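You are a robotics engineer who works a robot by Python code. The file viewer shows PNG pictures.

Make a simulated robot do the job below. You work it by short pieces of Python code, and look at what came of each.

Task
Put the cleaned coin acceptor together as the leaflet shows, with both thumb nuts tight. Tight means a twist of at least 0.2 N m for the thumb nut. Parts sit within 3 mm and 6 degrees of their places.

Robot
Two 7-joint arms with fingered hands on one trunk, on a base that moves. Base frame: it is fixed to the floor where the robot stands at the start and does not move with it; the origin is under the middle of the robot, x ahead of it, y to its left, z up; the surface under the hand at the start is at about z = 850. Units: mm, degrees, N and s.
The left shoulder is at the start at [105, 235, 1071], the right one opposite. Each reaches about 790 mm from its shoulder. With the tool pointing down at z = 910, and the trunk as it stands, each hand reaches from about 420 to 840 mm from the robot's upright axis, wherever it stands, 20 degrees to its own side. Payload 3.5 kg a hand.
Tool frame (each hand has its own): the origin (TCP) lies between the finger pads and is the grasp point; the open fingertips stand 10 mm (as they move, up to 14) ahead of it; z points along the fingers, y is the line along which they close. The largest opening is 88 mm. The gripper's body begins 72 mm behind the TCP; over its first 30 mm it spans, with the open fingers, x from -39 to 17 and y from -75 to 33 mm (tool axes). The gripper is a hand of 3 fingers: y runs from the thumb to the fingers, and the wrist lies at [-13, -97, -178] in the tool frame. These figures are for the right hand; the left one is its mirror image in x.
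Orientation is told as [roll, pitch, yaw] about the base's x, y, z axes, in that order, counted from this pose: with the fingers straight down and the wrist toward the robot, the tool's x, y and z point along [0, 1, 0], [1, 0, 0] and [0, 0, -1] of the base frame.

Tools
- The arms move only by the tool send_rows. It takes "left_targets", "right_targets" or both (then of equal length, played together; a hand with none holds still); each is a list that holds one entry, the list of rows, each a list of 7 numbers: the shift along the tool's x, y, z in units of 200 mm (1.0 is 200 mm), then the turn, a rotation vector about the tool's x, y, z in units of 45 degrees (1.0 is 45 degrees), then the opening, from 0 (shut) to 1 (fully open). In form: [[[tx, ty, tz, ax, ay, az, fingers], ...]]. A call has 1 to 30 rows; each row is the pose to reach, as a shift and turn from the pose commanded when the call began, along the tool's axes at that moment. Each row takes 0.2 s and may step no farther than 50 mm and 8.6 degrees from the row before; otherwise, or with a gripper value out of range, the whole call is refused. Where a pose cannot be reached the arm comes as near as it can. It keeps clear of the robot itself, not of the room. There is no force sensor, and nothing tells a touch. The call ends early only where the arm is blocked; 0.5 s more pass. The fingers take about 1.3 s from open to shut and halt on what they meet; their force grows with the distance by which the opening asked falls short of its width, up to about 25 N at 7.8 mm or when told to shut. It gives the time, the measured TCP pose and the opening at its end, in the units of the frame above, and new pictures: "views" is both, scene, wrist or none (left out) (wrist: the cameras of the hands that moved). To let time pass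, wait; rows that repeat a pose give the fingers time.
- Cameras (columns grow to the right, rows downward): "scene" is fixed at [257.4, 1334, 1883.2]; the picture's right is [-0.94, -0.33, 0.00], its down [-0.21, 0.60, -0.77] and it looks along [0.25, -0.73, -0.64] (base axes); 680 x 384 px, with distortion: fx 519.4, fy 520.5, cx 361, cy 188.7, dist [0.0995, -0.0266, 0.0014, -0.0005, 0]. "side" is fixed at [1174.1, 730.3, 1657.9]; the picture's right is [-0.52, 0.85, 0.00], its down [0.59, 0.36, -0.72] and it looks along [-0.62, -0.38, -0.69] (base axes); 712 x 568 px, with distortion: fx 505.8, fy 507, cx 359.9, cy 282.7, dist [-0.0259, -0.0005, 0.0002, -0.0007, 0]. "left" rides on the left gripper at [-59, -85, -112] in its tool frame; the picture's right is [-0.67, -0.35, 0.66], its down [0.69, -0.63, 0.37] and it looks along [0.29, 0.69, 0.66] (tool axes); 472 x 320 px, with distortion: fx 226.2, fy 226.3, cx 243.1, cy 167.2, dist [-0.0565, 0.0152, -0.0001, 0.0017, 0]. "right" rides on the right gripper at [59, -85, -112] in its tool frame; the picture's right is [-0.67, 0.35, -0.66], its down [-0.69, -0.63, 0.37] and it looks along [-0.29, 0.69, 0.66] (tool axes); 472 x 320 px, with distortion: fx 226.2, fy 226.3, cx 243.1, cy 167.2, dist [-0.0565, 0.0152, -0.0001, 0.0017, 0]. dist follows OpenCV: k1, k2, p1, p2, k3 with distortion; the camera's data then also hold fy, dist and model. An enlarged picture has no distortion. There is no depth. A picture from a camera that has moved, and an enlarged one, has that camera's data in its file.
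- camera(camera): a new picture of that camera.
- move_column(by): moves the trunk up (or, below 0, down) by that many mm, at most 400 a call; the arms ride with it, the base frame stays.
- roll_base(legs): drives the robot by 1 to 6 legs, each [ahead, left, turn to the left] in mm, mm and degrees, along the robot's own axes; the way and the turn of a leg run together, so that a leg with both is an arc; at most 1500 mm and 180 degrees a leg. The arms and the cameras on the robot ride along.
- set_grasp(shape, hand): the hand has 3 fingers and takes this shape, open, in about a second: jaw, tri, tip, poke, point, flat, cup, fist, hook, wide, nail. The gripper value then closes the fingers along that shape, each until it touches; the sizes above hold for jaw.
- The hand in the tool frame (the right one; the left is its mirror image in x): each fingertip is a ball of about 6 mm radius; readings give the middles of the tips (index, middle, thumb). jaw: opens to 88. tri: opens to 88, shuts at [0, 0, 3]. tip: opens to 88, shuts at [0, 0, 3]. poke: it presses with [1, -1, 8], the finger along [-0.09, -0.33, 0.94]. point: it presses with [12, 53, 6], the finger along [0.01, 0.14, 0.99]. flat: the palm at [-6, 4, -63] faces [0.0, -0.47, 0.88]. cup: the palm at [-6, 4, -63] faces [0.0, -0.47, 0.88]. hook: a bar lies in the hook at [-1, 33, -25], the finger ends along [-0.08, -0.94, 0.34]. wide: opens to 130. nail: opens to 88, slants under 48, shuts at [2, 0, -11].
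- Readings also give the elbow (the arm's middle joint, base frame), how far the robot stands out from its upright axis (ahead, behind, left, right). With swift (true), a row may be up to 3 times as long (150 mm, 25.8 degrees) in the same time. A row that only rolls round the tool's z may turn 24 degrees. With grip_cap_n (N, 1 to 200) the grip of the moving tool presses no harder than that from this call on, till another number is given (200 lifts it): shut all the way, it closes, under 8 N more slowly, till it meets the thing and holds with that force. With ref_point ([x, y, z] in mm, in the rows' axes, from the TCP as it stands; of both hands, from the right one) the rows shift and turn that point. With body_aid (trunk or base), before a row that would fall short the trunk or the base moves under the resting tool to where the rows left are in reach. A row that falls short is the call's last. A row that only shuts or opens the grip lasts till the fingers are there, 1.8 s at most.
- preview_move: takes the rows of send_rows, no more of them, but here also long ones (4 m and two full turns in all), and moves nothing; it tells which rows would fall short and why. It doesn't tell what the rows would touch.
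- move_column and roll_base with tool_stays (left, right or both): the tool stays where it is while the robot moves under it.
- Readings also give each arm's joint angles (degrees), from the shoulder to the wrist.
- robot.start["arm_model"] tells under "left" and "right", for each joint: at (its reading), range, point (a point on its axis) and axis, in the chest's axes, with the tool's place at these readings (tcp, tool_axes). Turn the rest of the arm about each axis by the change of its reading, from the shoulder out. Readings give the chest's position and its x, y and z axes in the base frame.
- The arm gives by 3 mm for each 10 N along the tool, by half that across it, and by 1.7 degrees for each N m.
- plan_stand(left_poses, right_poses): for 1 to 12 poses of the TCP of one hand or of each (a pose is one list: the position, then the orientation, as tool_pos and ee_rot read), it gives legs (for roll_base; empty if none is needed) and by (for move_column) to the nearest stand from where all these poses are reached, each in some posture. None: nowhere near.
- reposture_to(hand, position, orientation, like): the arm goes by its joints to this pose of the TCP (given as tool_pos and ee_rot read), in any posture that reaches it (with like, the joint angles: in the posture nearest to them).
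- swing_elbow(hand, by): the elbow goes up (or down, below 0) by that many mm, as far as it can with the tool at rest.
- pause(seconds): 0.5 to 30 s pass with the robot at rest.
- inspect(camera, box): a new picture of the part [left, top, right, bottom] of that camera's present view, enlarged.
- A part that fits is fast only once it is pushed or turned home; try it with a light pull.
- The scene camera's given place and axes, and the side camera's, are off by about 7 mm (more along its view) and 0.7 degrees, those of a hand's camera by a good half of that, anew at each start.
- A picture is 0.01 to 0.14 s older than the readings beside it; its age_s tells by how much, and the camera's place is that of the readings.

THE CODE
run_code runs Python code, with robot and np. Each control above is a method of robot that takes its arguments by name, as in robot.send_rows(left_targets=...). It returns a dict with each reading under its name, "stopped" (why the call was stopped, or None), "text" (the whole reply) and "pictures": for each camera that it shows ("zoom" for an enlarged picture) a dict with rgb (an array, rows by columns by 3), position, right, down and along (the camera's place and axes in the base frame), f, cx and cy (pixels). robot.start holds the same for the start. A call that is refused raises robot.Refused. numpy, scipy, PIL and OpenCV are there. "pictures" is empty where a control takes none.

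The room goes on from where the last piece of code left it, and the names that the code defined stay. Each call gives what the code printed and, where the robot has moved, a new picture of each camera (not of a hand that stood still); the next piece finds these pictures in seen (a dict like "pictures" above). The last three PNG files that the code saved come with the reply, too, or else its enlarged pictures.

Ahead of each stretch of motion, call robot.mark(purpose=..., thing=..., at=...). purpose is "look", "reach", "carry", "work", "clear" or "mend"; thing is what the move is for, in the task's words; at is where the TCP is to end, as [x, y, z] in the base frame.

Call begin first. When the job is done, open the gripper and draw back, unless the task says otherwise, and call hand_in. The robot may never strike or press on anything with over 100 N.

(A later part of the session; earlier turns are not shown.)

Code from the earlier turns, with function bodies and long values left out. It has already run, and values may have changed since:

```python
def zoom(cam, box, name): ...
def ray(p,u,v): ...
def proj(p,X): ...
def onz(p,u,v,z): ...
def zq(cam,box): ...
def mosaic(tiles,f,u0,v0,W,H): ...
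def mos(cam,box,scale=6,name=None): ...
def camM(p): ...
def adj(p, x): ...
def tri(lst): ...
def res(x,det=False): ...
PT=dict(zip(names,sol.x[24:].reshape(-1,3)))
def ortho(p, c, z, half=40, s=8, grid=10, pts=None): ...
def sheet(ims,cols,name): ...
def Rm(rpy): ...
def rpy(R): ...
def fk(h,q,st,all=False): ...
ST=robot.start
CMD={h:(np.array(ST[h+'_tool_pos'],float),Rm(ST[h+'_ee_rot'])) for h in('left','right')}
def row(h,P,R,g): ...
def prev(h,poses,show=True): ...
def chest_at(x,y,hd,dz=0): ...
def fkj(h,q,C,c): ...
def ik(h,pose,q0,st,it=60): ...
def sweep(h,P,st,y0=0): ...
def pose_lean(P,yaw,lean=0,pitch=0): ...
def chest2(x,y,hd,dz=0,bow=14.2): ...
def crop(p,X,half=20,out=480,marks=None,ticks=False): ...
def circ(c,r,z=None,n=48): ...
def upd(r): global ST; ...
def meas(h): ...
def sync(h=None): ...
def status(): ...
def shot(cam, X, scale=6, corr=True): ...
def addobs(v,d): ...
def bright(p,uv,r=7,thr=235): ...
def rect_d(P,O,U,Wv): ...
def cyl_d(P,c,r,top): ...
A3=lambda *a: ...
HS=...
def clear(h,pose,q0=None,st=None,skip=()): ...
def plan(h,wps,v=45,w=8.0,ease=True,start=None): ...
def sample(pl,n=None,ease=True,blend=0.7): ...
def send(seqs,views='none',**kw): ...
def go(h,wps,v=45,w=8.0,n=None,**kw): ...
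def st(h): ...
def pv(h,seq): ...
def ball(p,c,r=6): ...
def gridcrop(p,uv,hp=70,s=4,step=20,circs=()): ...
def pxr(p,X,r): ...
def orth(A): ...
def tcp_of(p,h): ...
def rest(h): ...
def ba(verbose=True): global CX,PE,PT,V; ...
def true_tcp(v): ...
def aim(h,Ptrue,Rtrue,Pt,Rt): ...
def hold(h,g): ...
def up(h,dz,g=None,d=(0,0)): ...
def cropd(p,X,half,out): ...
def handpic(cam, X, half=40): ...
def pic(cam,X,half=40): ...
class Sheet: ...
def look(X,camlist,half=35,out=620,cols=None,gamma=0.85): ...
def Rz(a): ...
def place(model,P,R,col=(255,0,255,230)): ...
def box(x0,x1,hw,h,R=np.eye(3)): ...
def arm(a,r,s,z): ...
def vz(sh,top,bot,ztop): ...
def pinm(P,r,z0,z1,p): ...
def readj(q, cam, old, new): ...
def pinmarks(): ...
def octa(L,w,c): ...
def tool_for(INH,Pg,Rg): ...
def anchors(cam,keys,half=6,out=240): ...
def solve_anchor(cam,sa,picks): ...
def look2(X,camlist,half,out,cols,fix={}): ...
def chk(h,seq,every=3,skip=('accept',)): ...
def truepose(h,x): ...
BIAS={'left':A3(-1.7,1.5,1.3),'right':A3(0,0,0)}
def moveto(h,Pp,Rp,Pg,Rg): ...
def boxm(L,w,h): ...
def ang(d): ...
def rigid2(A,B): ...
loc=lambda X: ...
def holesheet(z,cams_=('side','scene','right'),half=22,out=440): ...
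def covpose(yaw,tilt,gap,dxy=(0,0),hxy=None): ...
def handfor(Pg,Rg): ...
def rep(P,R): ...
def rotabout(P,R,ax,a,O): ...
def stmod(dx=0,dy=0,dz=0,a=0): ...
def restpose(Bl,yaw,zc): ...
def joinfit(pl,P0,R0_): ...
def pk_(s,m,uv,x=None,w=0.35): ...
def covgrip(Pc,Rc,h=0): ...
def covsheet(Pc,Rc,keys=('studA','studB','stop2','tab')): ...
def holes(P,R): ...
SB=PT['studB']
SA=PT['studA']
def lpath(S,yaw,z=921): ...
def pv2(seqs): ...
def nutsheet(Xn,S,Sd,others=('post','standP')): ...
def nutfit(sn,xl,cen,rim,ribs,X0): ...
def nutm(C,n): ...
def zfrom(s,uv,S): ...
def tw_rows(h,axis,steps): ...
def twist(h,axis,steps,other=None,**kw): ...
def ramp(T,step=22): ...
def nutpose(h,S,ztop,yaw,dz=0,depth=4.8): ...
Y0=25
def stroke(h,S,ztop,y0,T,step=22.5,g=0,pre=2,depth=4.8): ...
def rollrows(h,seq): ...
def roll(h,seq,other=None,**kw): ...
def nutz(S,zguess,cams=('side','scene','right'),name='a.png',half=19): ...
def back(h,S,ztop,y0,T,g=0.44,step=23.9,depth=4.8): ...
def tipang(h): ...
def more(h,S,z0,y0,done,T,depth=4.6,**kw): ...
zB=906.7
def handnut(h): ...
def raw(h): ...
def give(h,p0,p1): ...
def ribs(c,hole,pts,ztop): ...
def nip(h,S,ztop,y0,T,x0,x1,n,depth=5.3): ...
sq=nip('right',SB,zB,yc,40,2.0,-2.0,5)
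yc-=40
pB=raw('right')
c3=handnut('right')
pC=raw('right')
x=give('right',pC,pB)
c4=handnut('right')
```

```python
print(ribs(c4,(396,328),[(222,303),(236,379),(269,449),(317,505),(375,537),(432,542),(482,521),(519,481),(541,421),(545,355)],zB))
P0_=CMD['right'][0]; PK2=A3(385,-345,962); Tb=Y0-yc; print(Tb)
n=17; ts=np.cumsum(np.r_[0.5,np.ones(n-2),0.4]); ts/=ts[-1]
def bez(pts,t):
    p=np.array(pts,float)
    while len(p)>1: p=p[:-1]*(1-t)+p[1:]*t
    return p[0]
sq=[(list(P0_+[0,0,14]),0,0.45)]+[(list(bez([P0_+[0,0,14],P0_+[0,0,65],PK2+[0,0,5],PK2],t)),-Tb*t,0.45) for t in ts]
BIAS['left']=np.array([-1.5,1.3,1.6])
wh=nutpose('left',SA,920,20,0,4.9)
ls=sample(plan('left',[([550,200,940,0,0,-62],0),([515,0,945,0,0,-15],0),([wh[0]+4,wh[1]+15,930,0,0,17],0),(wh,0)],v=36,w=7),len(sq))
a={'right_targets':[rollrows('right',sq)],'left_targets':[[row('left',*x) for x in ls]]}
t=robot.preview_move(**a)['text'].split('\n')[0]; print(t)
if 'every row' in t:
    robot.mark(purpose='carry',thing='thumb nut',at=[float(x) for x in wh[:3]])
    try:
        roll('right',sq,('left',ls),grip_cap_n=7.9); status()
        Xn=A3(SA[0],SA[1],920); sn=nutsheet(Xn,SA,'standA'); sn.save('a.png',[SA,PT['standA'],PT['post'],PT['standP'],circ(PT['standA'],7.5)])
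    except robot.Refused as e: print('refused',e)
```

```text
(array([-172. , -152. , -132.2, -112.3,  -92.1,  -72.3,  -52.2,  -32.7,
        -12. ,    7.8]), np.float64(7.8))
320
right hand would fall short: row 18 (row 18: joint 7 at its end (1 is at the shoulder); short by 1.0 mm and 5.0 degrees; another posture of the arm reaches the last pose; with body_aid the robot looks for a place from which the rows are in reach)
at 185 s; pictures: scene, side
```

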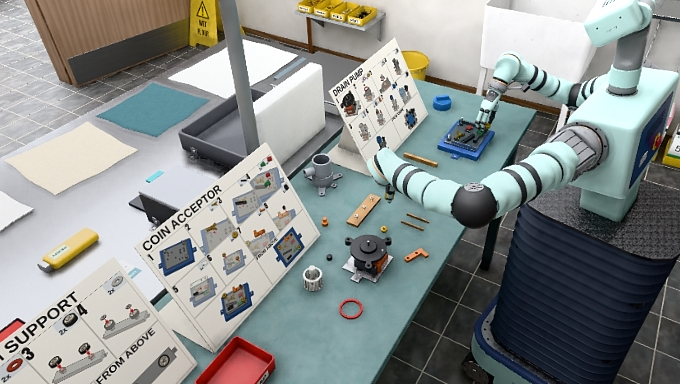

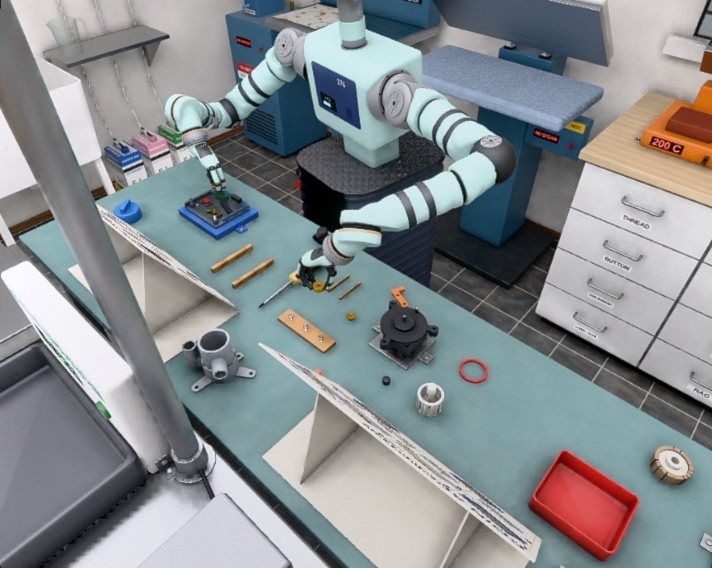

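```python
Tb=5-yc
sq=[(list(P0_+[0,0,14]),0,0.45)]+[(list(bez([P0_+[0,0,14],P0_+[0,0,65],PK2+[0,0,5],PK2],t)),-Tb*t,0.45) for t in ts]
a={'right_targets':[rollrows('right',sq)],'left_targets':[[row('left',*x) for x in ls]]}
t=robot.preview_move(**a)['text'].split('\n')[0]; print(t)
if 'every row' in t:
    robot.mark(purpose='carry',thing='thumb nut',at=[float(x) for x in wh[:3]])
    try:
        roll('right',sq,('left',ls),grip_cap_n=7.9); status()
        Xn=A3(SA[0],SA[1],920)
        cr=[cropd(pic('left',Xn-[0,0,10],27),Xn-[0,0,10],27,760),cropd(pic('side',Xn-[0,0,12],25),Xn-[0,0,12],25,760),cropd(pic('scene',Xn-[0,0,12],25),Xn-[0,0,12],25,760),cropd(pic('left',(PT['post']+PT['standP'])/2,17),(PT['post']+PT['standP'])/2,17,760)]
        sn=Sheet(cr,2,0.75); sn.save('a.png',[SA,PT['standA'],PT['post'],PT['standP'],circ(PT['standA'],7.3)])
    except robot.Refused as e: print('refused',e)
```

```text
every row is in reach
refused row 2 steps farther than a row can; nothing moved
at 185 s; pictures: scene, side
```

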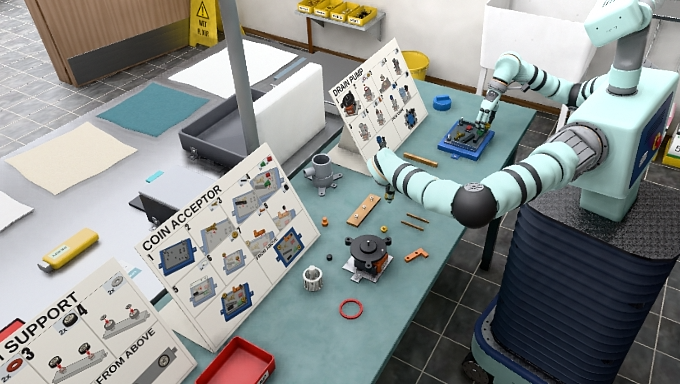

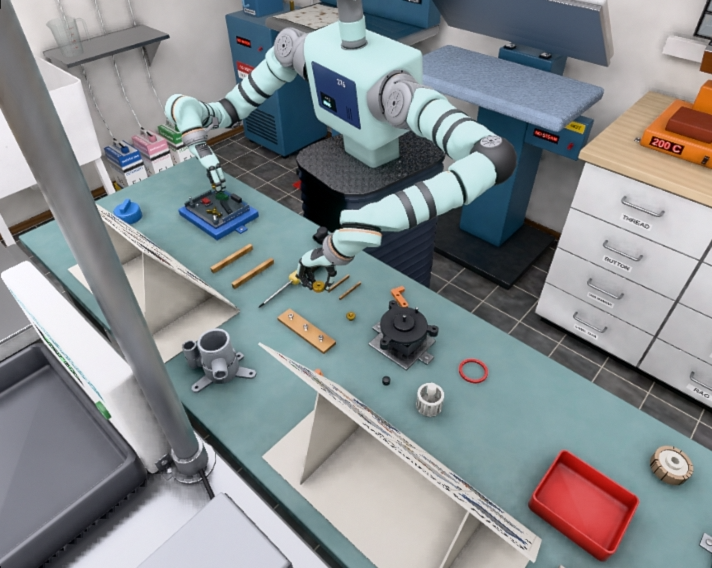

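```python
robot.mark(purpose='carry',thing='thumb nut',at=[float(x) for x in wh[:3]])
roll('right',sq,('left',ls),grip_cap_n=7.9,swift=True); status()
Xn=A3(SA[0],SA[1],920)
cr=[cropd(pic('left',Xn-[0,0,10],27),Xn-[0,0,10],27,760),cropd(pic('side',Xn-[0,0,12],25),Xn-[0,0,12],25,760),cropd(pic('scene',Xn-[0,0,12],25),Xn-[0,0,12],25,760),cropd(pic('left',(PT['post']+PT['standP'])/2,17),(PT['post']+PT['standP'])/2,17,760)]
sn=Sheet(cr,2,0.75); sn.save('a.png',[SA,PT['standA'],PT['post'],PT['standP'],circ(PT['standA'],7.3)])
```

```text
t 190.1 stopped None base [4.1, 46.9, -19.9] chest [16.1, 37.1, 1153.1]
left [466.7, -127.6, 918.3] [0.2, -0.3, 19.7] gap 18.9 tri tips [[-7.0, 12.9, 3.1], [7.6, 14.4, 3.0], [-1.1, -17.2, 1.5]] q [97.9, 22.7, -87.5, 92.2, 105.5, -124.0, 173.2] elb [429.4, 122.3, 1167.8]
right [384.3, -344.5, 961.1] [0.1, -0.1, 5.2] gap 40.0 tri tips [[7.2, 26.1, 3.3], [-6.4, 25.8, 2.5], [-0.4, -25.3, 1.9]] q [103.9, 84.4, -106.2, 121.4, -123.0, 41.6, -143.2] elb [48.7, -483.5, 1256.6]
at 190 s; pictures: scene, right, left, side, a.png
```

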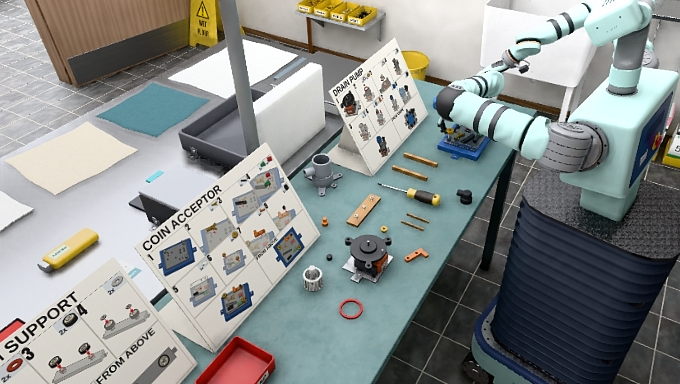

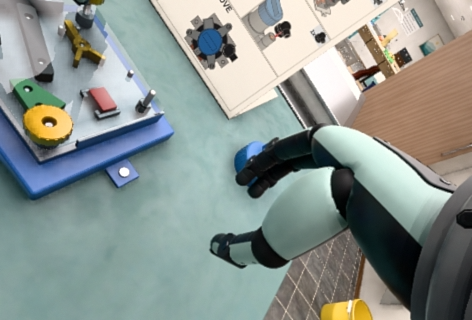

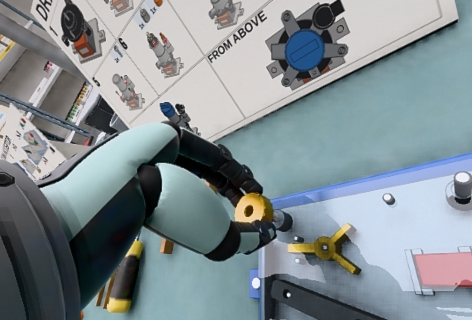

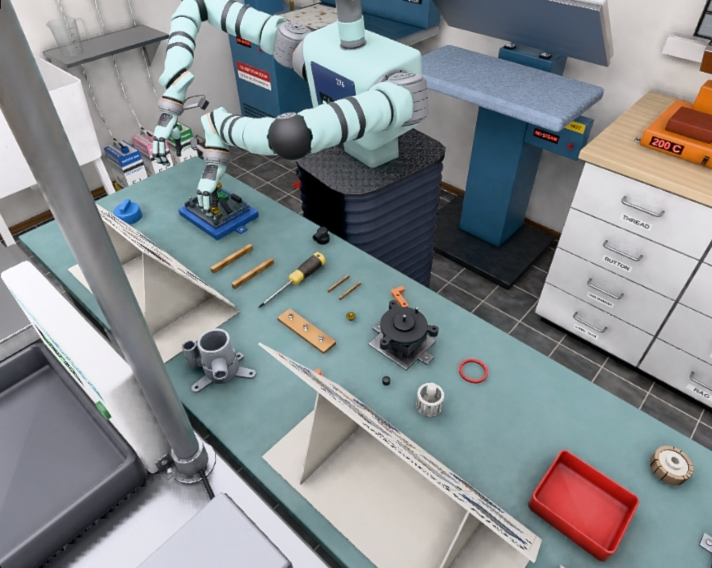

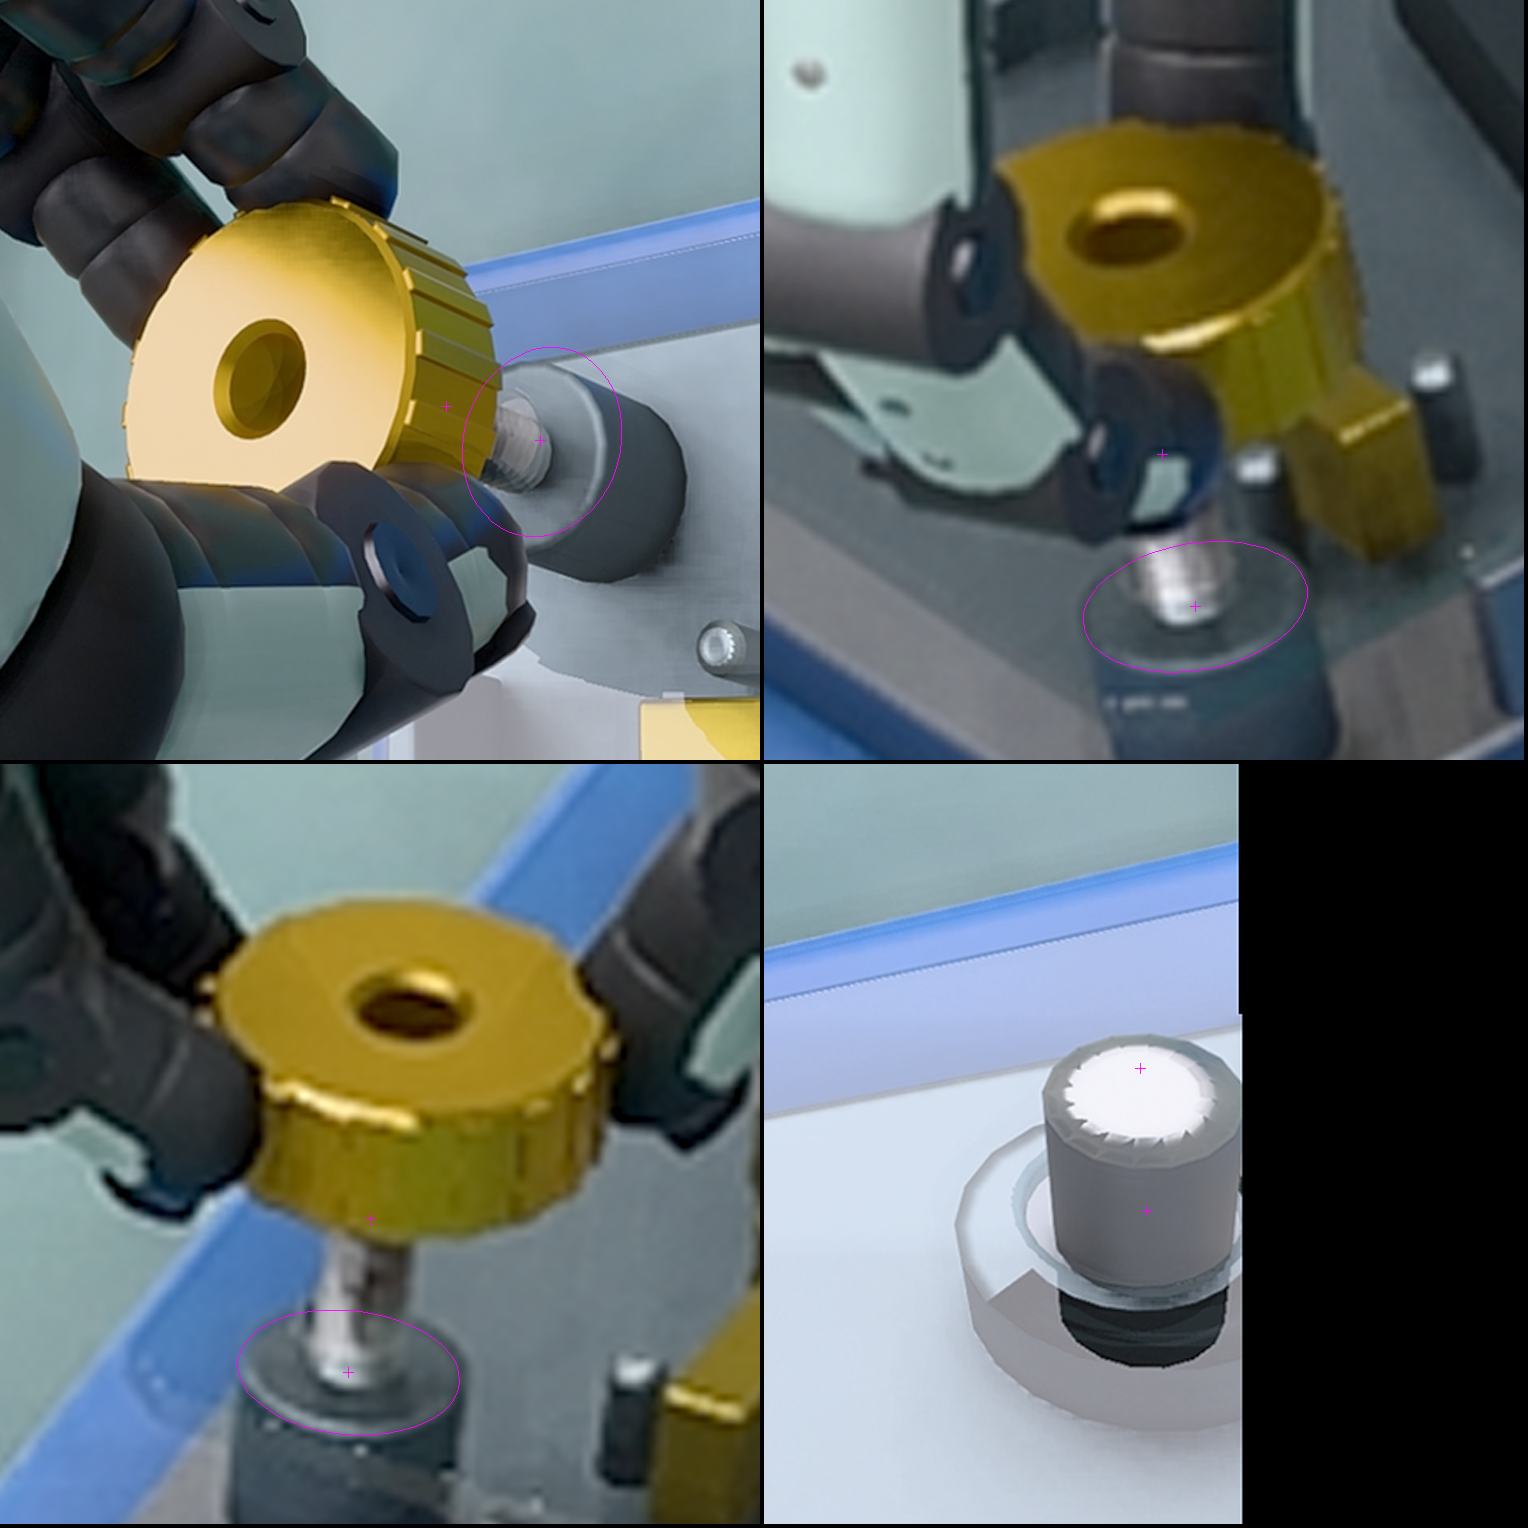

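```python
xl=solve_anchor('left',sn,{'standA':(528,454),'stop1':(717,646),'post':(1140,1089)})
Cn,nn=nutfit(sn,xl,[(259.5,379),(1132+2,229+6),(410-2,1005+5)],[(405,320),(400,392),(378,465),(390,265),(355,221),(300,203),(215,237),(160,297),(131,375),(128,450)],[((420,352),(500,387)),((418,288),(492,323)),((408,418),(497,455))],Xn)
Ph,Rh=truepose('left',xl); print('true-cmd',(Ph-CMD['left'][0]).round(1),'in hand',(Rh.T@(Cn-Ph)).round(1)); print('bottom',(Cn-13*nn-SA).round(2))
print(sn.tri((1134,235),(408,1010)))
```

```text
left anchor [ 1.04 -0.48  1.1 ] [ 0.07  0.04 -0.16] res [-0.16, -0.03, 0.3, 0.01, -0.04, 0.01]
top centre [ 466.32 -127.09  919.69] tilt xy [0.9 0.3] r 12.42 res [0.2, -0.3, 1.0, -0.8, -0.5, 0.1, -0.2, -1.0, 0.7, 0.1, 0.3, 0.0, -1.1, 0.5, 0.2, 0.0, -0.3, -0.1, 0.2]
true-cmd [-1.2  2.2  0.8] in hand [ 1.1 -1.6 -2.7]
bottom [-1.1   1.53  4.68]
(array([ 466.30585693, -127.33253275,  919.51764528]), array([0.03, 0.03]))
at 190 s; pictures: none, as the robot has not moved
```

```python
d=np.array([1.05,-1.45]); BIAS['left']=np.array([-1.2,2.2,0.8])
seq=[up('left',-1.5,0,d*0.8),up('left',-3.5,0,d),up('left',-6,0,d),up('left',-8.5,0,d),up('left',-10.3,0,d)]
robot.mark(purpose='carry',thing='thumb nut',at=[float(x) for x in seq[-1][0]])
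send({'left':seq}); st('left')
axL=SA-BIAS['left']
rows,_=tw_rows('left',axL,[(a,0,0) for a in np.arange(15,361,15)])
print(robot.preview_move(left_targets=[rows])['text'].split('\n')[0])
q=ST['left_joint angles']
for a in range(0,330,30):
    c=clear('left',[SA[0],SA[1],908,0,0,20-a],q,skip=('accept',)); q=c[2]; print(a,c[0][0],c[1:])
s3=nutz(SA,910.95,('side','scene','left'))
```

```text
left t 191.6 [468.7, -129.6, 908.1] [0.1, -0.4, 19.8] gap 18.5 meas-cmd [-1.8  1.6  2.2] tips [[-6.2, 13.2, 2.5], [7.6, 14.4, 3.0], [-0.6, -17.3, 1.8]] q [97, 22, -88, 91, 104, -123, 173] elb [432.6, 122.2, 1161.7]
left hand would fall short: row 16, 17, 18, 19, 20, 21, 22, 23, 24 (row 16: joint 5, 6 at its end (1 is at the shoulder); short by 1.0 mm and 11.0 degrees; another posture of the arm reaches the last pose; with body_aid the robot looks for a place from which the rows are in reach)
0 (136, 'drainleaf', 'h2') (np.float64(0.0), [98.0, 22.0, -90.0, 91.0, 104.0, -120.0, 171.0], [429.0, 120.0, 1167.0])
30 (37, 'elbowpart', 'fore0.0') (np.float64(0.0), [58.0, 14.0, -46.0, 102.0, 66.0, -139.0, 123.0], [378.0, 166.0, 976.0])
60 (65, 'driver', 'fore0.0') (np.float64(0.0), [59.0, 26.0, -48.0, 107.0, 64.0, -107.0, 84.0], [403.0, 216.0, 996.0])
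90 (81, 'driver', 'fore0.0') (np.float64(0.0), [59.0, 31.0, -46.0, 103.0, 76.0, -87.0, 43.0], [411.0, 241.0, 1009.0])
120 (88, 'driver', 'fore0.0') (np.float64(0.0), [62.0, 31.0, -44.0, 92.0, 98.0, -85.0, 3.0], [417.0, 233.0, 1020.0])
150 (98, 'driver', 'fore0.0') (np.float64(0.0), [68.0, 26.0, -44.0, 76.0, 121.0, -100.0, -27.0], [422.0, 196.0, 1038.0])
180 (109, 'drainleaf', 'fore1.0') (np.float64(0.0), [76.0, 18.0, -47.0, 57.0, 139.0, -122.0, -48.0], [420.0, 141.0, 1066.0])
210 (103, 'drainleaf', 'fore1.0') (np.float64(0.0), [85.0, 8.0, -53.0, 37.0, 154.0, -148.0, -63.0], [399.0, 80.0, 1096.0])
240 (94, 'drainleaf', 'h9') (np.float64(7.2), [92.0, 2.0, -67.0, 28.0, 164.0, -161.0, -83.0], [376.0, 41.0, 1118.0])
270 (102, 'drainleaf', 'h9') (np.float64(2.9), [97.0, 3.0, -84.0, 37.0, 164.0, -156.0, -110.0], [376.0, 38.0, 1136.0])
300 (131, 'drainleaf', 'h9') (np.float64(0.0), [96.0, 8.0, -83.0, 55.0, 148.0, -154.0, -129.0], [392.0, 57.0, 1137.0])
at 192 s; pictures: scene, left, side, a.png
```

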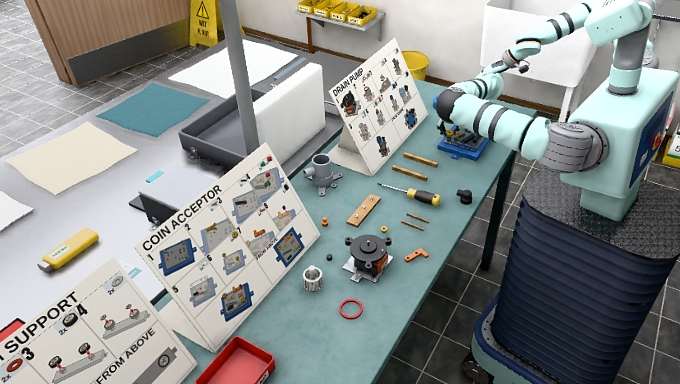

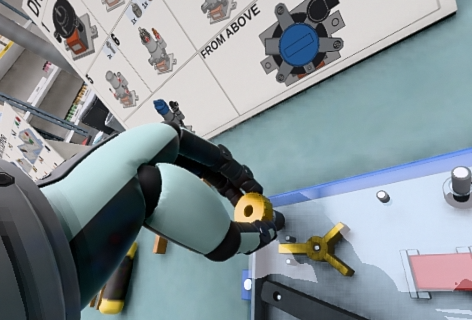

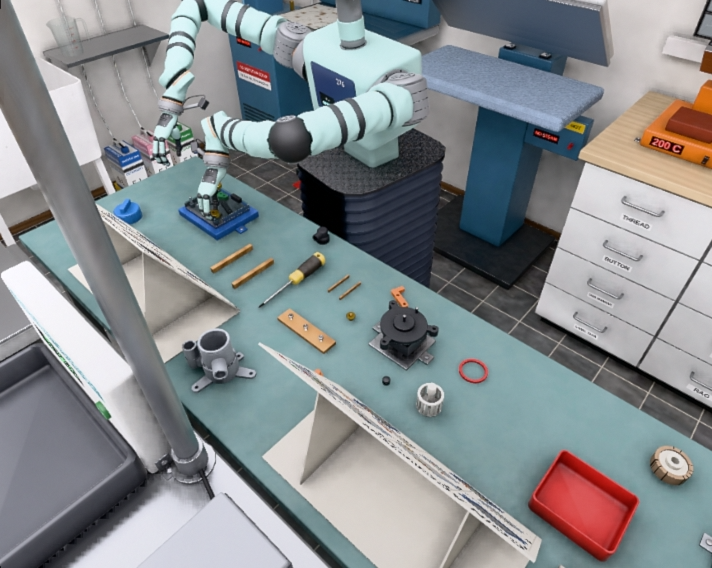

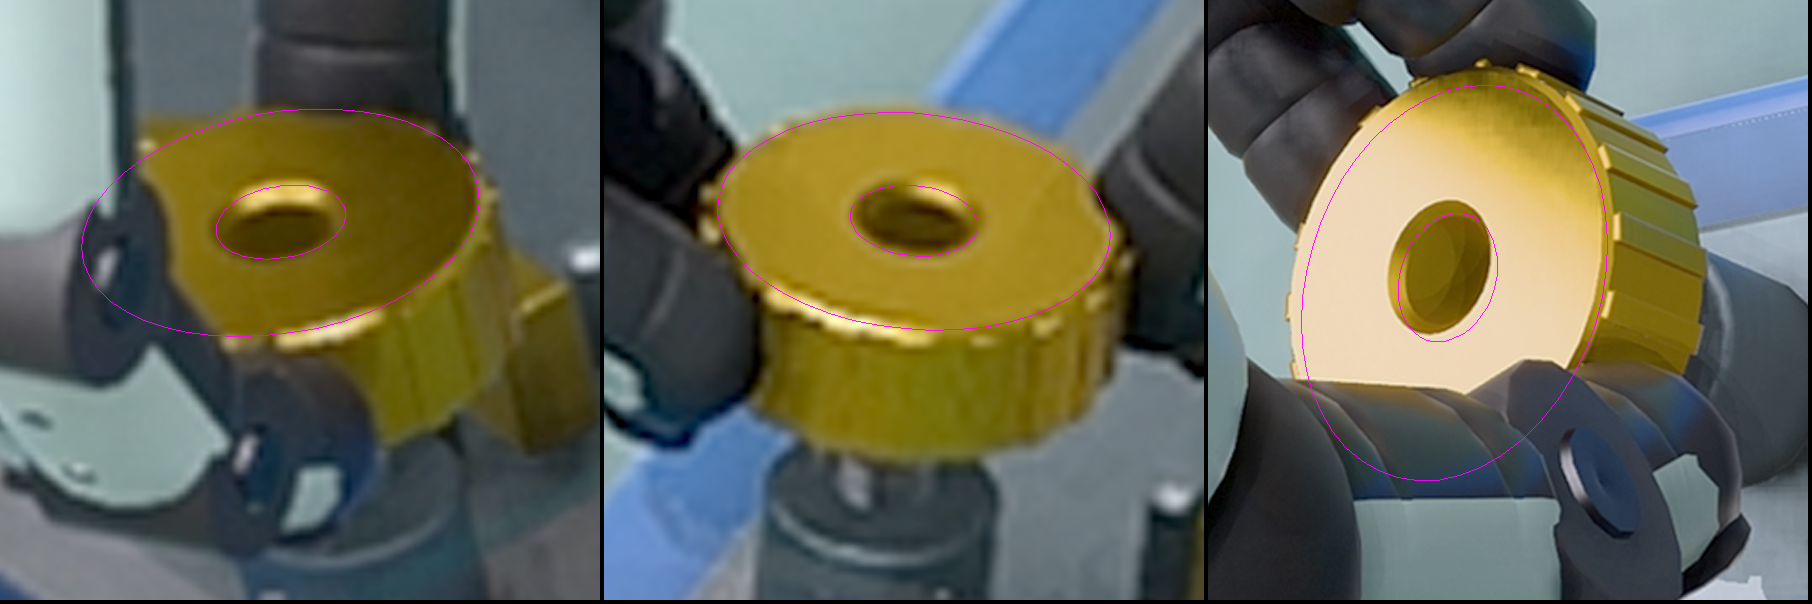

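```python
print('ribs start',ribs(s3.c[2],(1439-1208,267),[(1617-1208,230),(1608-1208,303),(1607-1208,160),(1577-1208,105),(1289-1208,308),(1299-1208,243)],910.9))
an=ramp(215,19)
robot.mark(purpose='work',thing='thumb nut',at=[float(SA[0]),float(SA[1]),908.])
twist('left',axL,[(a,-0.2-a/360,0) for i,a in enumerate(an)]); st('left')
s3=nutz(SA,910.3,('side','scene','left'))
q=ST['right_joint angles']
for y in [5,20,35,50]:
    c=clear('right',nutpose('right',SA,910,y),q,skip=('accept',)); q=c[2]; print(y,c[1:],c[0][0])
q=ST['right_joint angles']
for y in range(5,-350,-30):
    c=clear('right',nutpose('right',SA,910,y),q,skip=('accept',)); q=c[2]; print(y,c[1:],c[0][0])
```

```text
ribs start (array([ -99.7, -118.4,  -80.2,  -60.5,   81.5,   62.8]), np.float64(0.9))
left t 194.6 [466.2, -128.2, 906.4] [0.0, -0.1, 165.1] gap 16.8 meas-cmd [-0.7  1.3  1.3] tips [[-6.2, 13.2, 2.5], [7.6, 14.4, 3.0], [-1.8, -17.2, 3.2]] q [89, 10, -67, 38, 162, -142, -72] elb [405.7, 79.5, 1114.6]
5 (np.float64(0.0), [101.0, 41.0, -100.0, 108.0, -145.0, 61.0, -114.0], [238.0, -373.0, 1207.0]) (131, 'drainleaf', 'h2')
20 (np.float64(0.0), [101.0, 44.0, -100.0, 106.0, -136.0, 47.0, -128.0], [229.0, -385.0, 1208.0]) (134, 'drainleaf', 'h2')
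35 (np.float64(0.0), [103.0, 45.0, -104.0, 102.0, -116.0, 33.0, -150.0], [227.0, -385.0, 1219.0]) (139, 'drainleaf', 'h2')
50 (np.float64(17.4), [108.0, 44.0, -111.0, 100.0, -96.0, 22.0, -172.0], [233.0, -356.0, 1266.0]) (145, 'drainleaf', 'h2')
5 (np.float64(0.0), [101.0, 41.0, -100.0, 108.0, -145.0, 61.0, -114.0], [238.0, -373.0, 1207.0]) (131, 'drainleaf', 'h2')
-25 (np.float64(0.0), [105.0, 33.0, -102.0, 104.0, -148.0, 84.0, -93.0], [261.0, -330.0, 1215.0]) (131, 'drainleaf', 'h2')
-55 (np.float64(0.0), [108.0, 24.0, -102.0, 94.0, -142.0, 102.0, -80.0], [279.0, -284.0, 1214.0]) (138, 'drainleaf', 'h2')
-85 (np.float64(0.0), [108.0, 16.0, -101.0, 78.0, -134.0, 117.0, -71.0], [289.0, -245.0, 1202.0]) (151, 'drainleaf', 'h2')
-115 (np.float64(0.0), [106.0, 9.0, -101.0, 60.0, -128.0, 130.0, -64.0], [293.0, -215.0, 1183.0]) (114, 'drainleaf', 'h9')
-145 (np.float64(0.0), [103.0, 4.0, -101.0, 41.0, -123.0, 141.0, -57.0], [294.0, -194.0, 1160.0]) (94, 'drainleaf', 'h9')
-175 (np.float64(0.0), [100.0, 2.0, -97.0, 27.0, -118.0, 147.0, -41.0], [293.0, -191.0, 1140.0]) (98, 'drainleaf', 'h9')
-205 (np.float64(0.0), [93.0, 11.0, -78.0, 36.0, -114.0, 136.0, -1.0], [288.0, -243.0, 1126.0]) (103, 'drainleaf', 'fore1.0')
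-235 (np.float64(0.0), [81.0, 20.0, -58.0, 54.0, -114.0, 119.0, 44.0], [265.0, -305.0, 1087.0]) (119, 'drainleaf', 'fore1.0')
-265 (np.float64(0.0), [69.0, 25.0, -44.0, 73.0, -120.0, 104.0, 84.0], [230.0, -342.0, 1039.0]) (146, 'drainleaf', 'h6')
-295 (np.float64(0.0), [59.0, 26.0, -37.0, 89.0, -136.0, 94.0, 122.0], [198.0, -355.0, 1000.0]) (151, 'drainleaf', 'h2')
-325 (np.float64(0.0), [56.0, 28.0, -40.0, 101.0, -156.0, 91.0, 160.0], [183.0, -361.0, 987.0]) (139, 'drainleaf', 'h2')
at 195 s; pictures: scene, left, side, a.png
```

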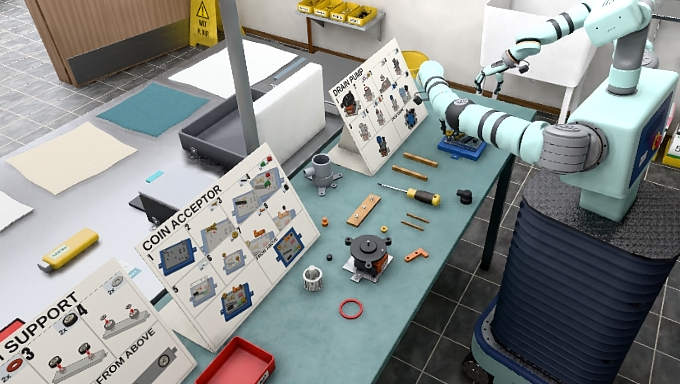

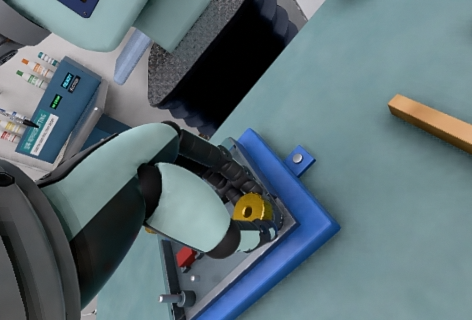

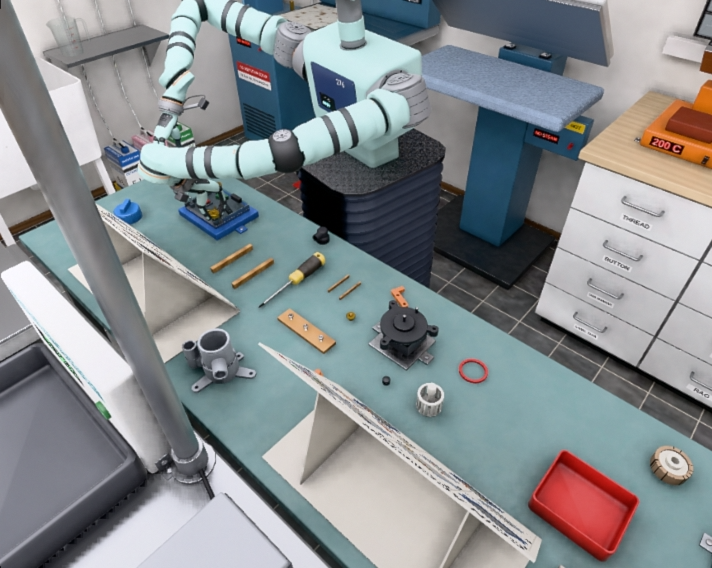

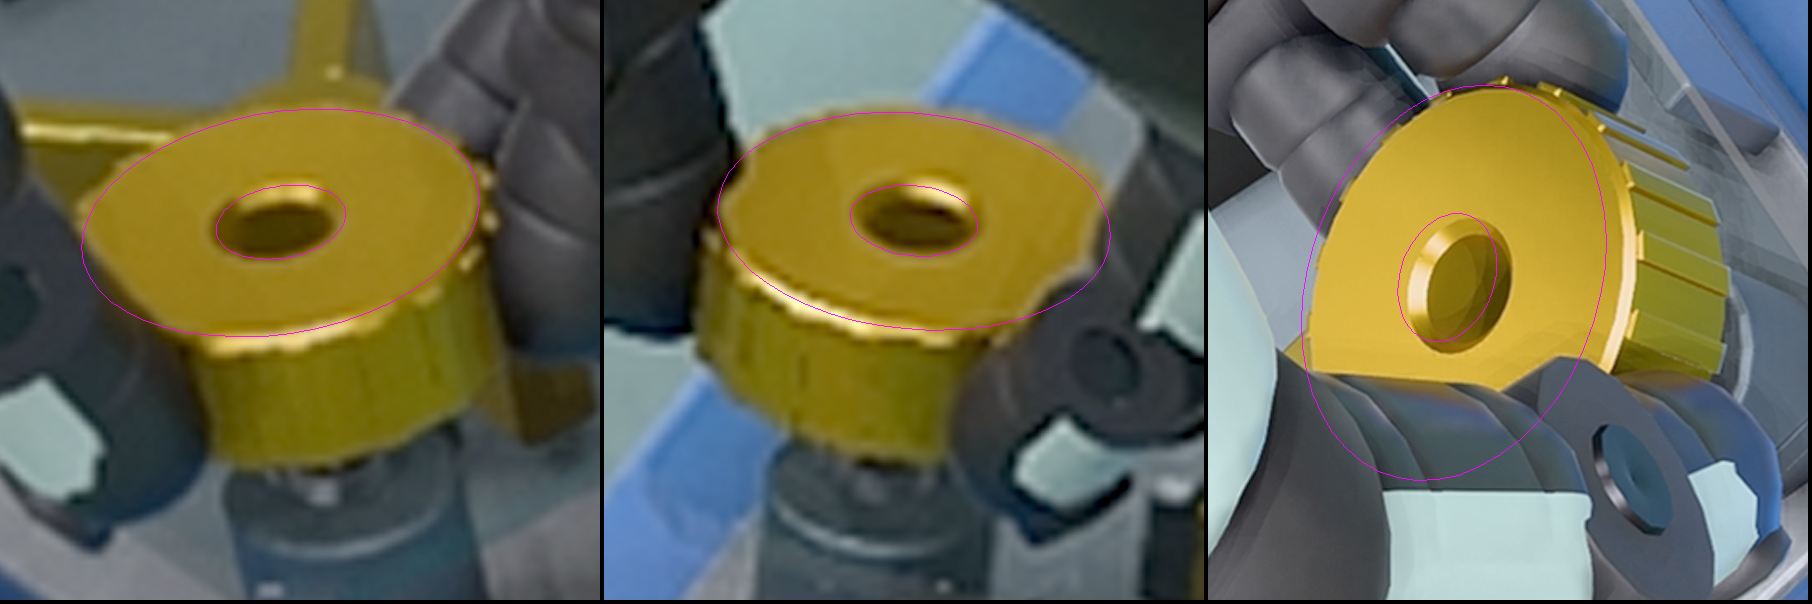

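```python
LV=(PT['lv1']+PT['lv2'])/2; LV2=PT['lv2']
for nm,S,ys in [('pick',LV2+[3,4,0],[-100,-33,20,57,100,125,147,165]),('place',A3(449,-212,900),[-10,-50,-100,-150,-190])]:
    q=[27,90,-32,100,133,-57,-36] if nm=='pick' else [93,6,-79,90,95,-129,163]
    for y in ys:
        c=clear('left',[S[0],S[1],S[2],0,0,y],q,skip=('accept',)); q=c[2]; print(nm,y,c[0][:2],c[1:])
s5=look(LV2,['side','scene'],55,900,2,gamma=0.8); s5.save('a.png',[PT['lv1'],PT['lv2']])
```

```text
pick -100 [(6, 'pump', 'h6'), (18, 'pump', 'h3')] (np.float64(0.0), [-28.0, 97.0, 4.0, 97.0, 159.0, -71.0, -84.0], [232.0, 534.0, 1184.0])
pick -33 [(24, 'pump', 'h1'), (36, 'pump', 'h2')] (np.float64(0.0), [-61.0, 85.0, 33.0, 119.0, 91.0, -25.0, 2.0], [150.0, 553.0, 1192.0])
pick 20 [(15, 'pump', 'h1'), (16, 'pump', 'h2')] (np.float64(0.0), [-44.0, 82.0, 20.0, 134.0, 50.0, -73.0, 107.0], [158.0, 554.0, 1145.0])
pick 57 [(19, 'pump', 'h0'), (19, 'pump', 'h2')] (np.float64(0.0), [-17.0, 87.0, -2.0, 133.0, 75.0, -112.0, 159.0], [225.0, 538.0, 1130.0])
pick 100 [(35, 'pump', 'h0'), (39, 'pump', 'h2')] (np.float64(52.1), [114.0, 95.0, -146.0, 116.0, 106.0, -86.0, 172.0], [332.0, 462.0, 1257.0])
pick 125 [(23, 'pump', 'h9'), (39, 'pump', 'h5')] (np.float64(77.2), [112.0, 86.0, -147.0, 103.0, 130.0, -83.0, 172.0], [365.0, 431.0, 1260.0])
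pick 147 [(11, 'pump', 'h9'), (27, 'pump', 'h3')] (np.float64(103.1), [109.0, 83.0, -147.0, 93.0, 148.0, -83.0, 172.0], [376.0, 420.0, 1253.0])
pick 165 [(11, 'pump', 'h9'), (17, 'pump', 'h3')] (np.float64(124.4), [106.0, 83.0, -147.0, 88.0, 161.0, -83.0, 172.0], [376.0, 424.0, 1245.0])
place -10 [(130, 'drainleaf', 'h2'), (148, 'elbowpart', 'fore0.0')] (np.float64(0.0), [84.0, 13.0, -72.0, 84.0, 76.0, -114.0, 133.0], [409.0, 100.0, 1088.0])
place -50 [(137, 'drainleaf', 'h2'), (143, 'driver', 'fore0.0')] (np.float64(0.0), [80.0, 23.0, -70.0, 91.0, 67.0, -81.0, 82.0], [431.0, 156.0, 1083.0])
place -100 [(142, 'driver', 'fore0.0'), (144, 'driver', 'fore0.2')] (np.float64(0.1), [79.0, 25.0, -66.0, 78.0, 101.0, -64.0, 1.0], [433.0, 165.0, 1083.0])
place -150 [(115, 'drainleaf', 'fore1.0'), (117, 'drainleaf', 'h8')] (np.float64(0.0), [86.0, 7.0, -58.0, 38.0, 137.0, -104.0, -54.0], [395.0, 73.0, 1096.0])
place -190 [(104, 'drainleaf', 'h8'), (108, 'drainleaf', 'h9')] (np.float64(25.5), [96.0, -9.0, -55.0, 9.0, 143.0, -132.0, -84.0], [330.0, -4.0, 1131.0])
at 195 s; pictures: a.png
```

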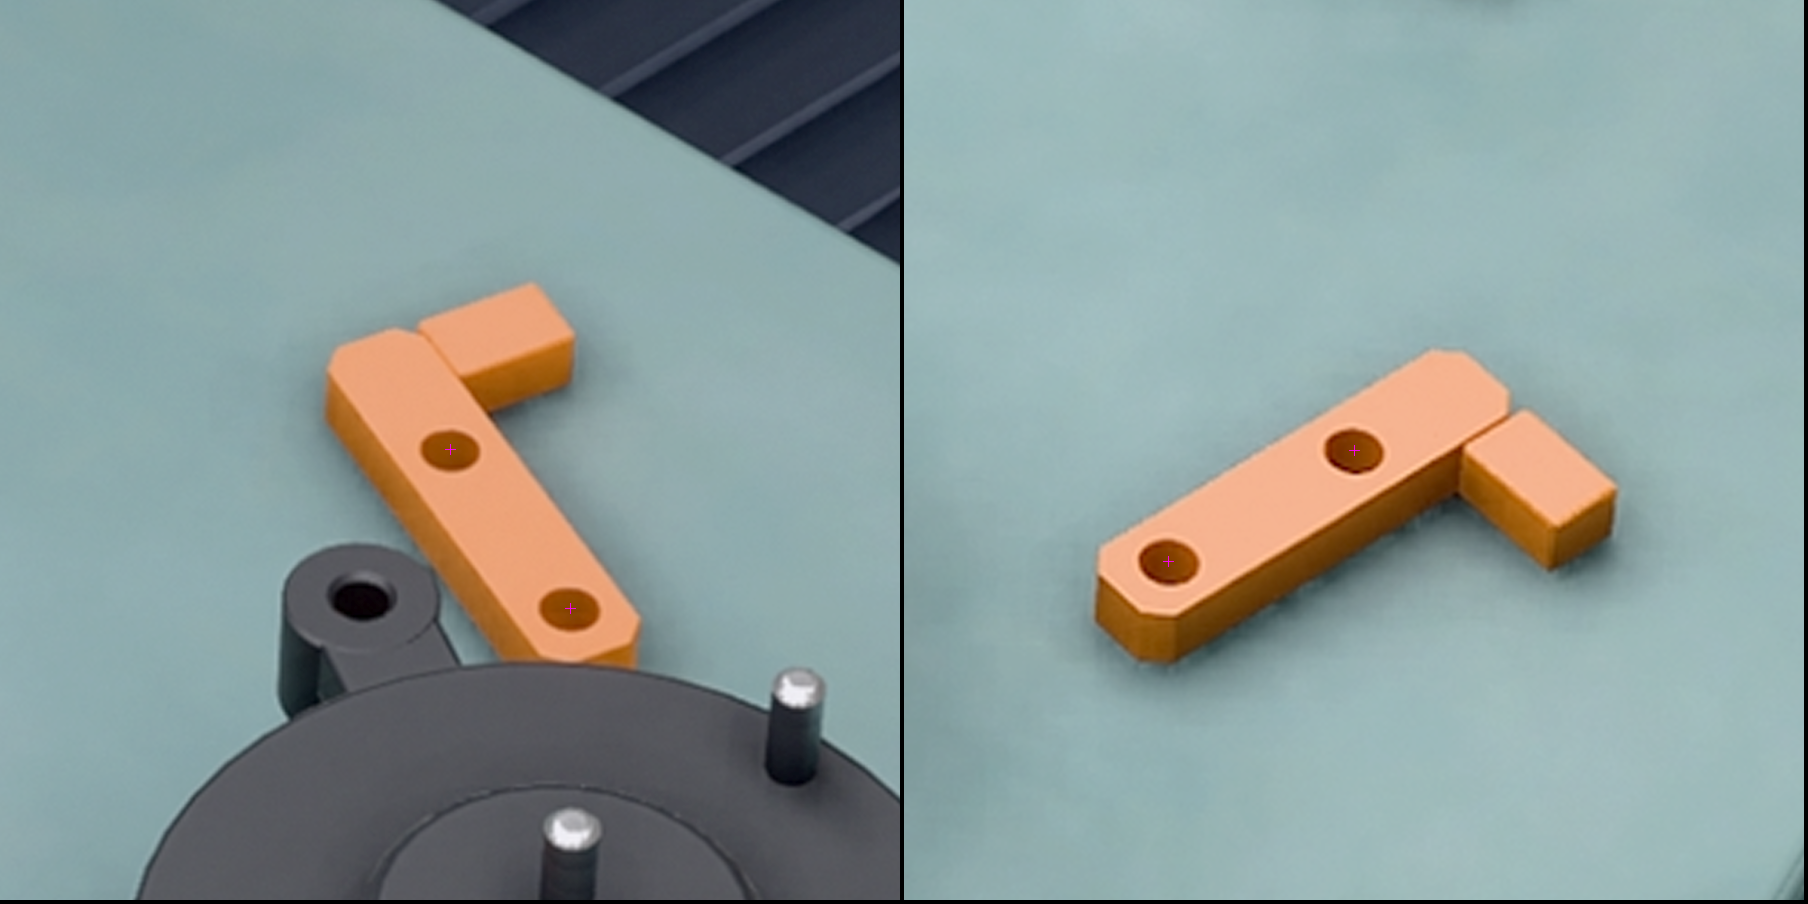

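```python
zl=858.87; ul=(PT['lv1']-PT['lv2']); ul[2]=0; ul/=np.linalg.norm(ul); yl=np.degrees(np.arctan2(ul[1],ul[0])); Rl=Rz(yl); Pl=np.r_[PT['lv2'][:2],zl]
loc=lambda pts:[(Rl.T@(s5.onz(u,v,zl)-Pl)).round(1).tolist()[:2] for u,v in pts]
print(yl,loc([(1101,547),(1099,575),(1143,613),(1176,614),(1508,415),(1508,390),(1465,354),(1436,350)]),loc([(1463,447),(1524,411),(1616,486),(1556,525)]))
print(loc([(330,372),(340,349),(393,329),(424,337),(640,620),(630,645)]),loc([(420,324),(535,284),(574,335),(461,378)]))
zA=910.3; Y0=20
P0_=CMD['left'][0]; Hl=Pl+Rl@A3(7,0,0)
BIAS['left']=np.array([-0.6,1.4,1.0])
tgt=A3(Hl[0],Hl[1],880)-BIAS['left']; Tl=yl+195
n=18; ts=np.cumsum(np.r_[0.5,np.ones(n-3),0.7,0.3]); ts/=ts[-1]
cp=[P0_+[0,0,14],P0_+[0,10,80],A3(530,120,985),A3(500,360,985),A3(tgt[0],tgt[1],950),tgt]
sq=[(list(P0_+[0,0,1]),0,0.48),(list(P0_+[0,0,14]),0,0.48)]+[(list(bez(cp,t)),-Tl*min(1,t*1.12),0.48+0.38*t) for t in ts]
R0l=CMD['left'][1]; chk('left',[(np.array(p),Rz(-a)@R0l,g) for p,a,g in sq]); print(np.linalg.norm(np.diff([p for p,a,g in sq],axis=0),axis=1).max())
BIAS['right']=np.array([-0.3,1.5,0.9])
r2=sample(plan('right',[([440,-215,955,0,0,15],0.45),(nutpose('right',SA,zA,Y0,28),0.45),(nutpose('right',SA,zA,Y0,0),0.42)],v=28,w=5),blend=0.6)
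rs=[hold('right',0.45)]*(len(sq)-len(r2))+r2; print(len(sq),len(r2))
a={'left_targets':[rollrows('left',sq)],'right_targets':[[row('right',*x) for x in rs]]}
t=robot.preview_move(**a)['text'].split('\n')[0]; print(t)
```

```text
56.66721665159653 [[35.0, -6.7], [38.2, -3.4], [38.0, 4.5], [35.0, 7.0], [-18.9, 7.2], [-21.7, 4.1], [-21.6, -3.7], [-19.2, -6.3]] [[-10.9, 7.7], [-20.9, 7.9], [-21.3, 23.9], [-11.2, 24.1]]
[[-18.4, -6.8], [-21.4, -3.8], [-21.7, 3.8], [-18.8, 6.6], [35.3, 6.6], [38.4, 3.5]] [[-21.1, 7.3], [-21.2, 23.6], [-11.1, 23.5], [-10.5, 7.3]]
worst (16, 'pump', 'h2', [448.0, 389.0, 899.0]) end q [32.0, 110.0, -59.0, 138.0, 74.0, -91.0, 164.0] elb [267.0, 508.0, 1238.0]
52.17821993010514
20 11
every row is in reach
at 195 s; pictures: scene, side
```

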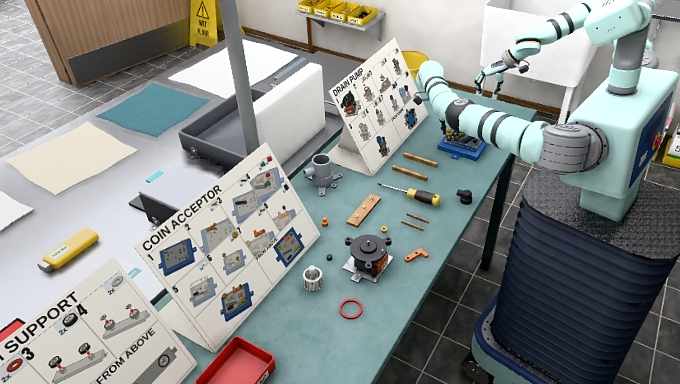

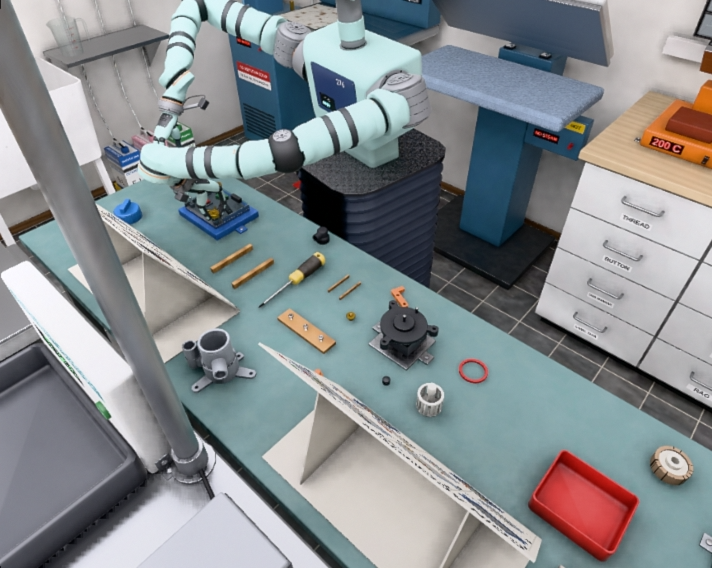

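```python
print(HS)
def fingerbox(P,R,g):
    ym=max(30,g*44+20); pts=[(x,y,z) for x in (-20,0,24) for y in (-ym,0,ym) for z in (9,-20,-50,-72)]
    return P+np.array(pts,float)@R.T
def cyl(X,c,r,top): 
    dr=np.linalg.norm(X[:,:2]-c[:2],axis=1)-r; dz=X[:,2]-top
    return np.where((dr>0)&(dz>0),np.hypot(dr,dz),np.maximum(dr,dz)).min()
def pumpclr(P,R,g):
    X=fingerbox(P,R,g); return round(min([cyl(X,PT['shaft'],52,925),cyl(X,PT['shaft'],5,935)]+[cyl(X,PT[k],9,911) for k in ('ear1','ear2','ear3')]))
cp=[P0_+[0,0,14],P0_+[0,10,80],A3(530,120,985),A3(480,370,990),A3(tgt[0]-5,tgt[1]+5,965),tgt]
sq=[(list(P0_+[0,0,1]),0,0.48),(list(P0_+[0,0,14]),0,0.48)]+[(list(bez(cp,t)),-Tl*min(1,t*1.12),0.48+0.36*t) for t in ts]
for p,a,g in sq[-9:]: print(np.round(p),round(-195-a),round(g,2),pumpclr(np.array(p),Rz(-a)@R0l,g))
print(pumpclr(A3(Hl[0],Hl[1],858),Rm([0,0,yl]),0.84))
a={'left_targets':[rollrows('left',sq)],'right_targets':[[row('right',*x) for x in rs]]}
t=robot.preview_move(**a)['text'].split('\n')[0]; print(t)
s6=look(A3(500,430,870),['scene'],85,900); s6.save('a.png',[circ(A3(553,456,925),52),circ(A3(553,456,853),70)]+[fingerbox(A3(Hl[0],Hl[1],858),Rm([0,0,yl]),0.84)[[0,8,32,24,0]]])
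```

```text
[((3, 28, -70), 13), ((-12, 28, -70), 13), ((0, 32, -35), 11), ((0, -35, -80), 20), ((0, -32, -40), 11), ((-4, -10, -88), 24), ((-13, -55, -122), 44), ((-13, -80, -156), 46), ((-13, -97, -178), 52), ((59, -85, -112), 26)]
[480. 261. 974.] -33 0.69 124
[474. 301. 969.] -16 0.71 98
[467. 333. 962.] 1 0.73 59
[460. 358. 952.] 19 0.75 31
[453. 376. 939.] 36 0.77 21
[449. 386. 923.] 53 0.8 9
[446. 391. 903.] 57 0.82 15
[446. 391. 887.] 57 0.83 14
[446. 391. 879.] 57 0.84 14
14
every row is in reach
at 195 s; pictures: scene, side, a.png
```

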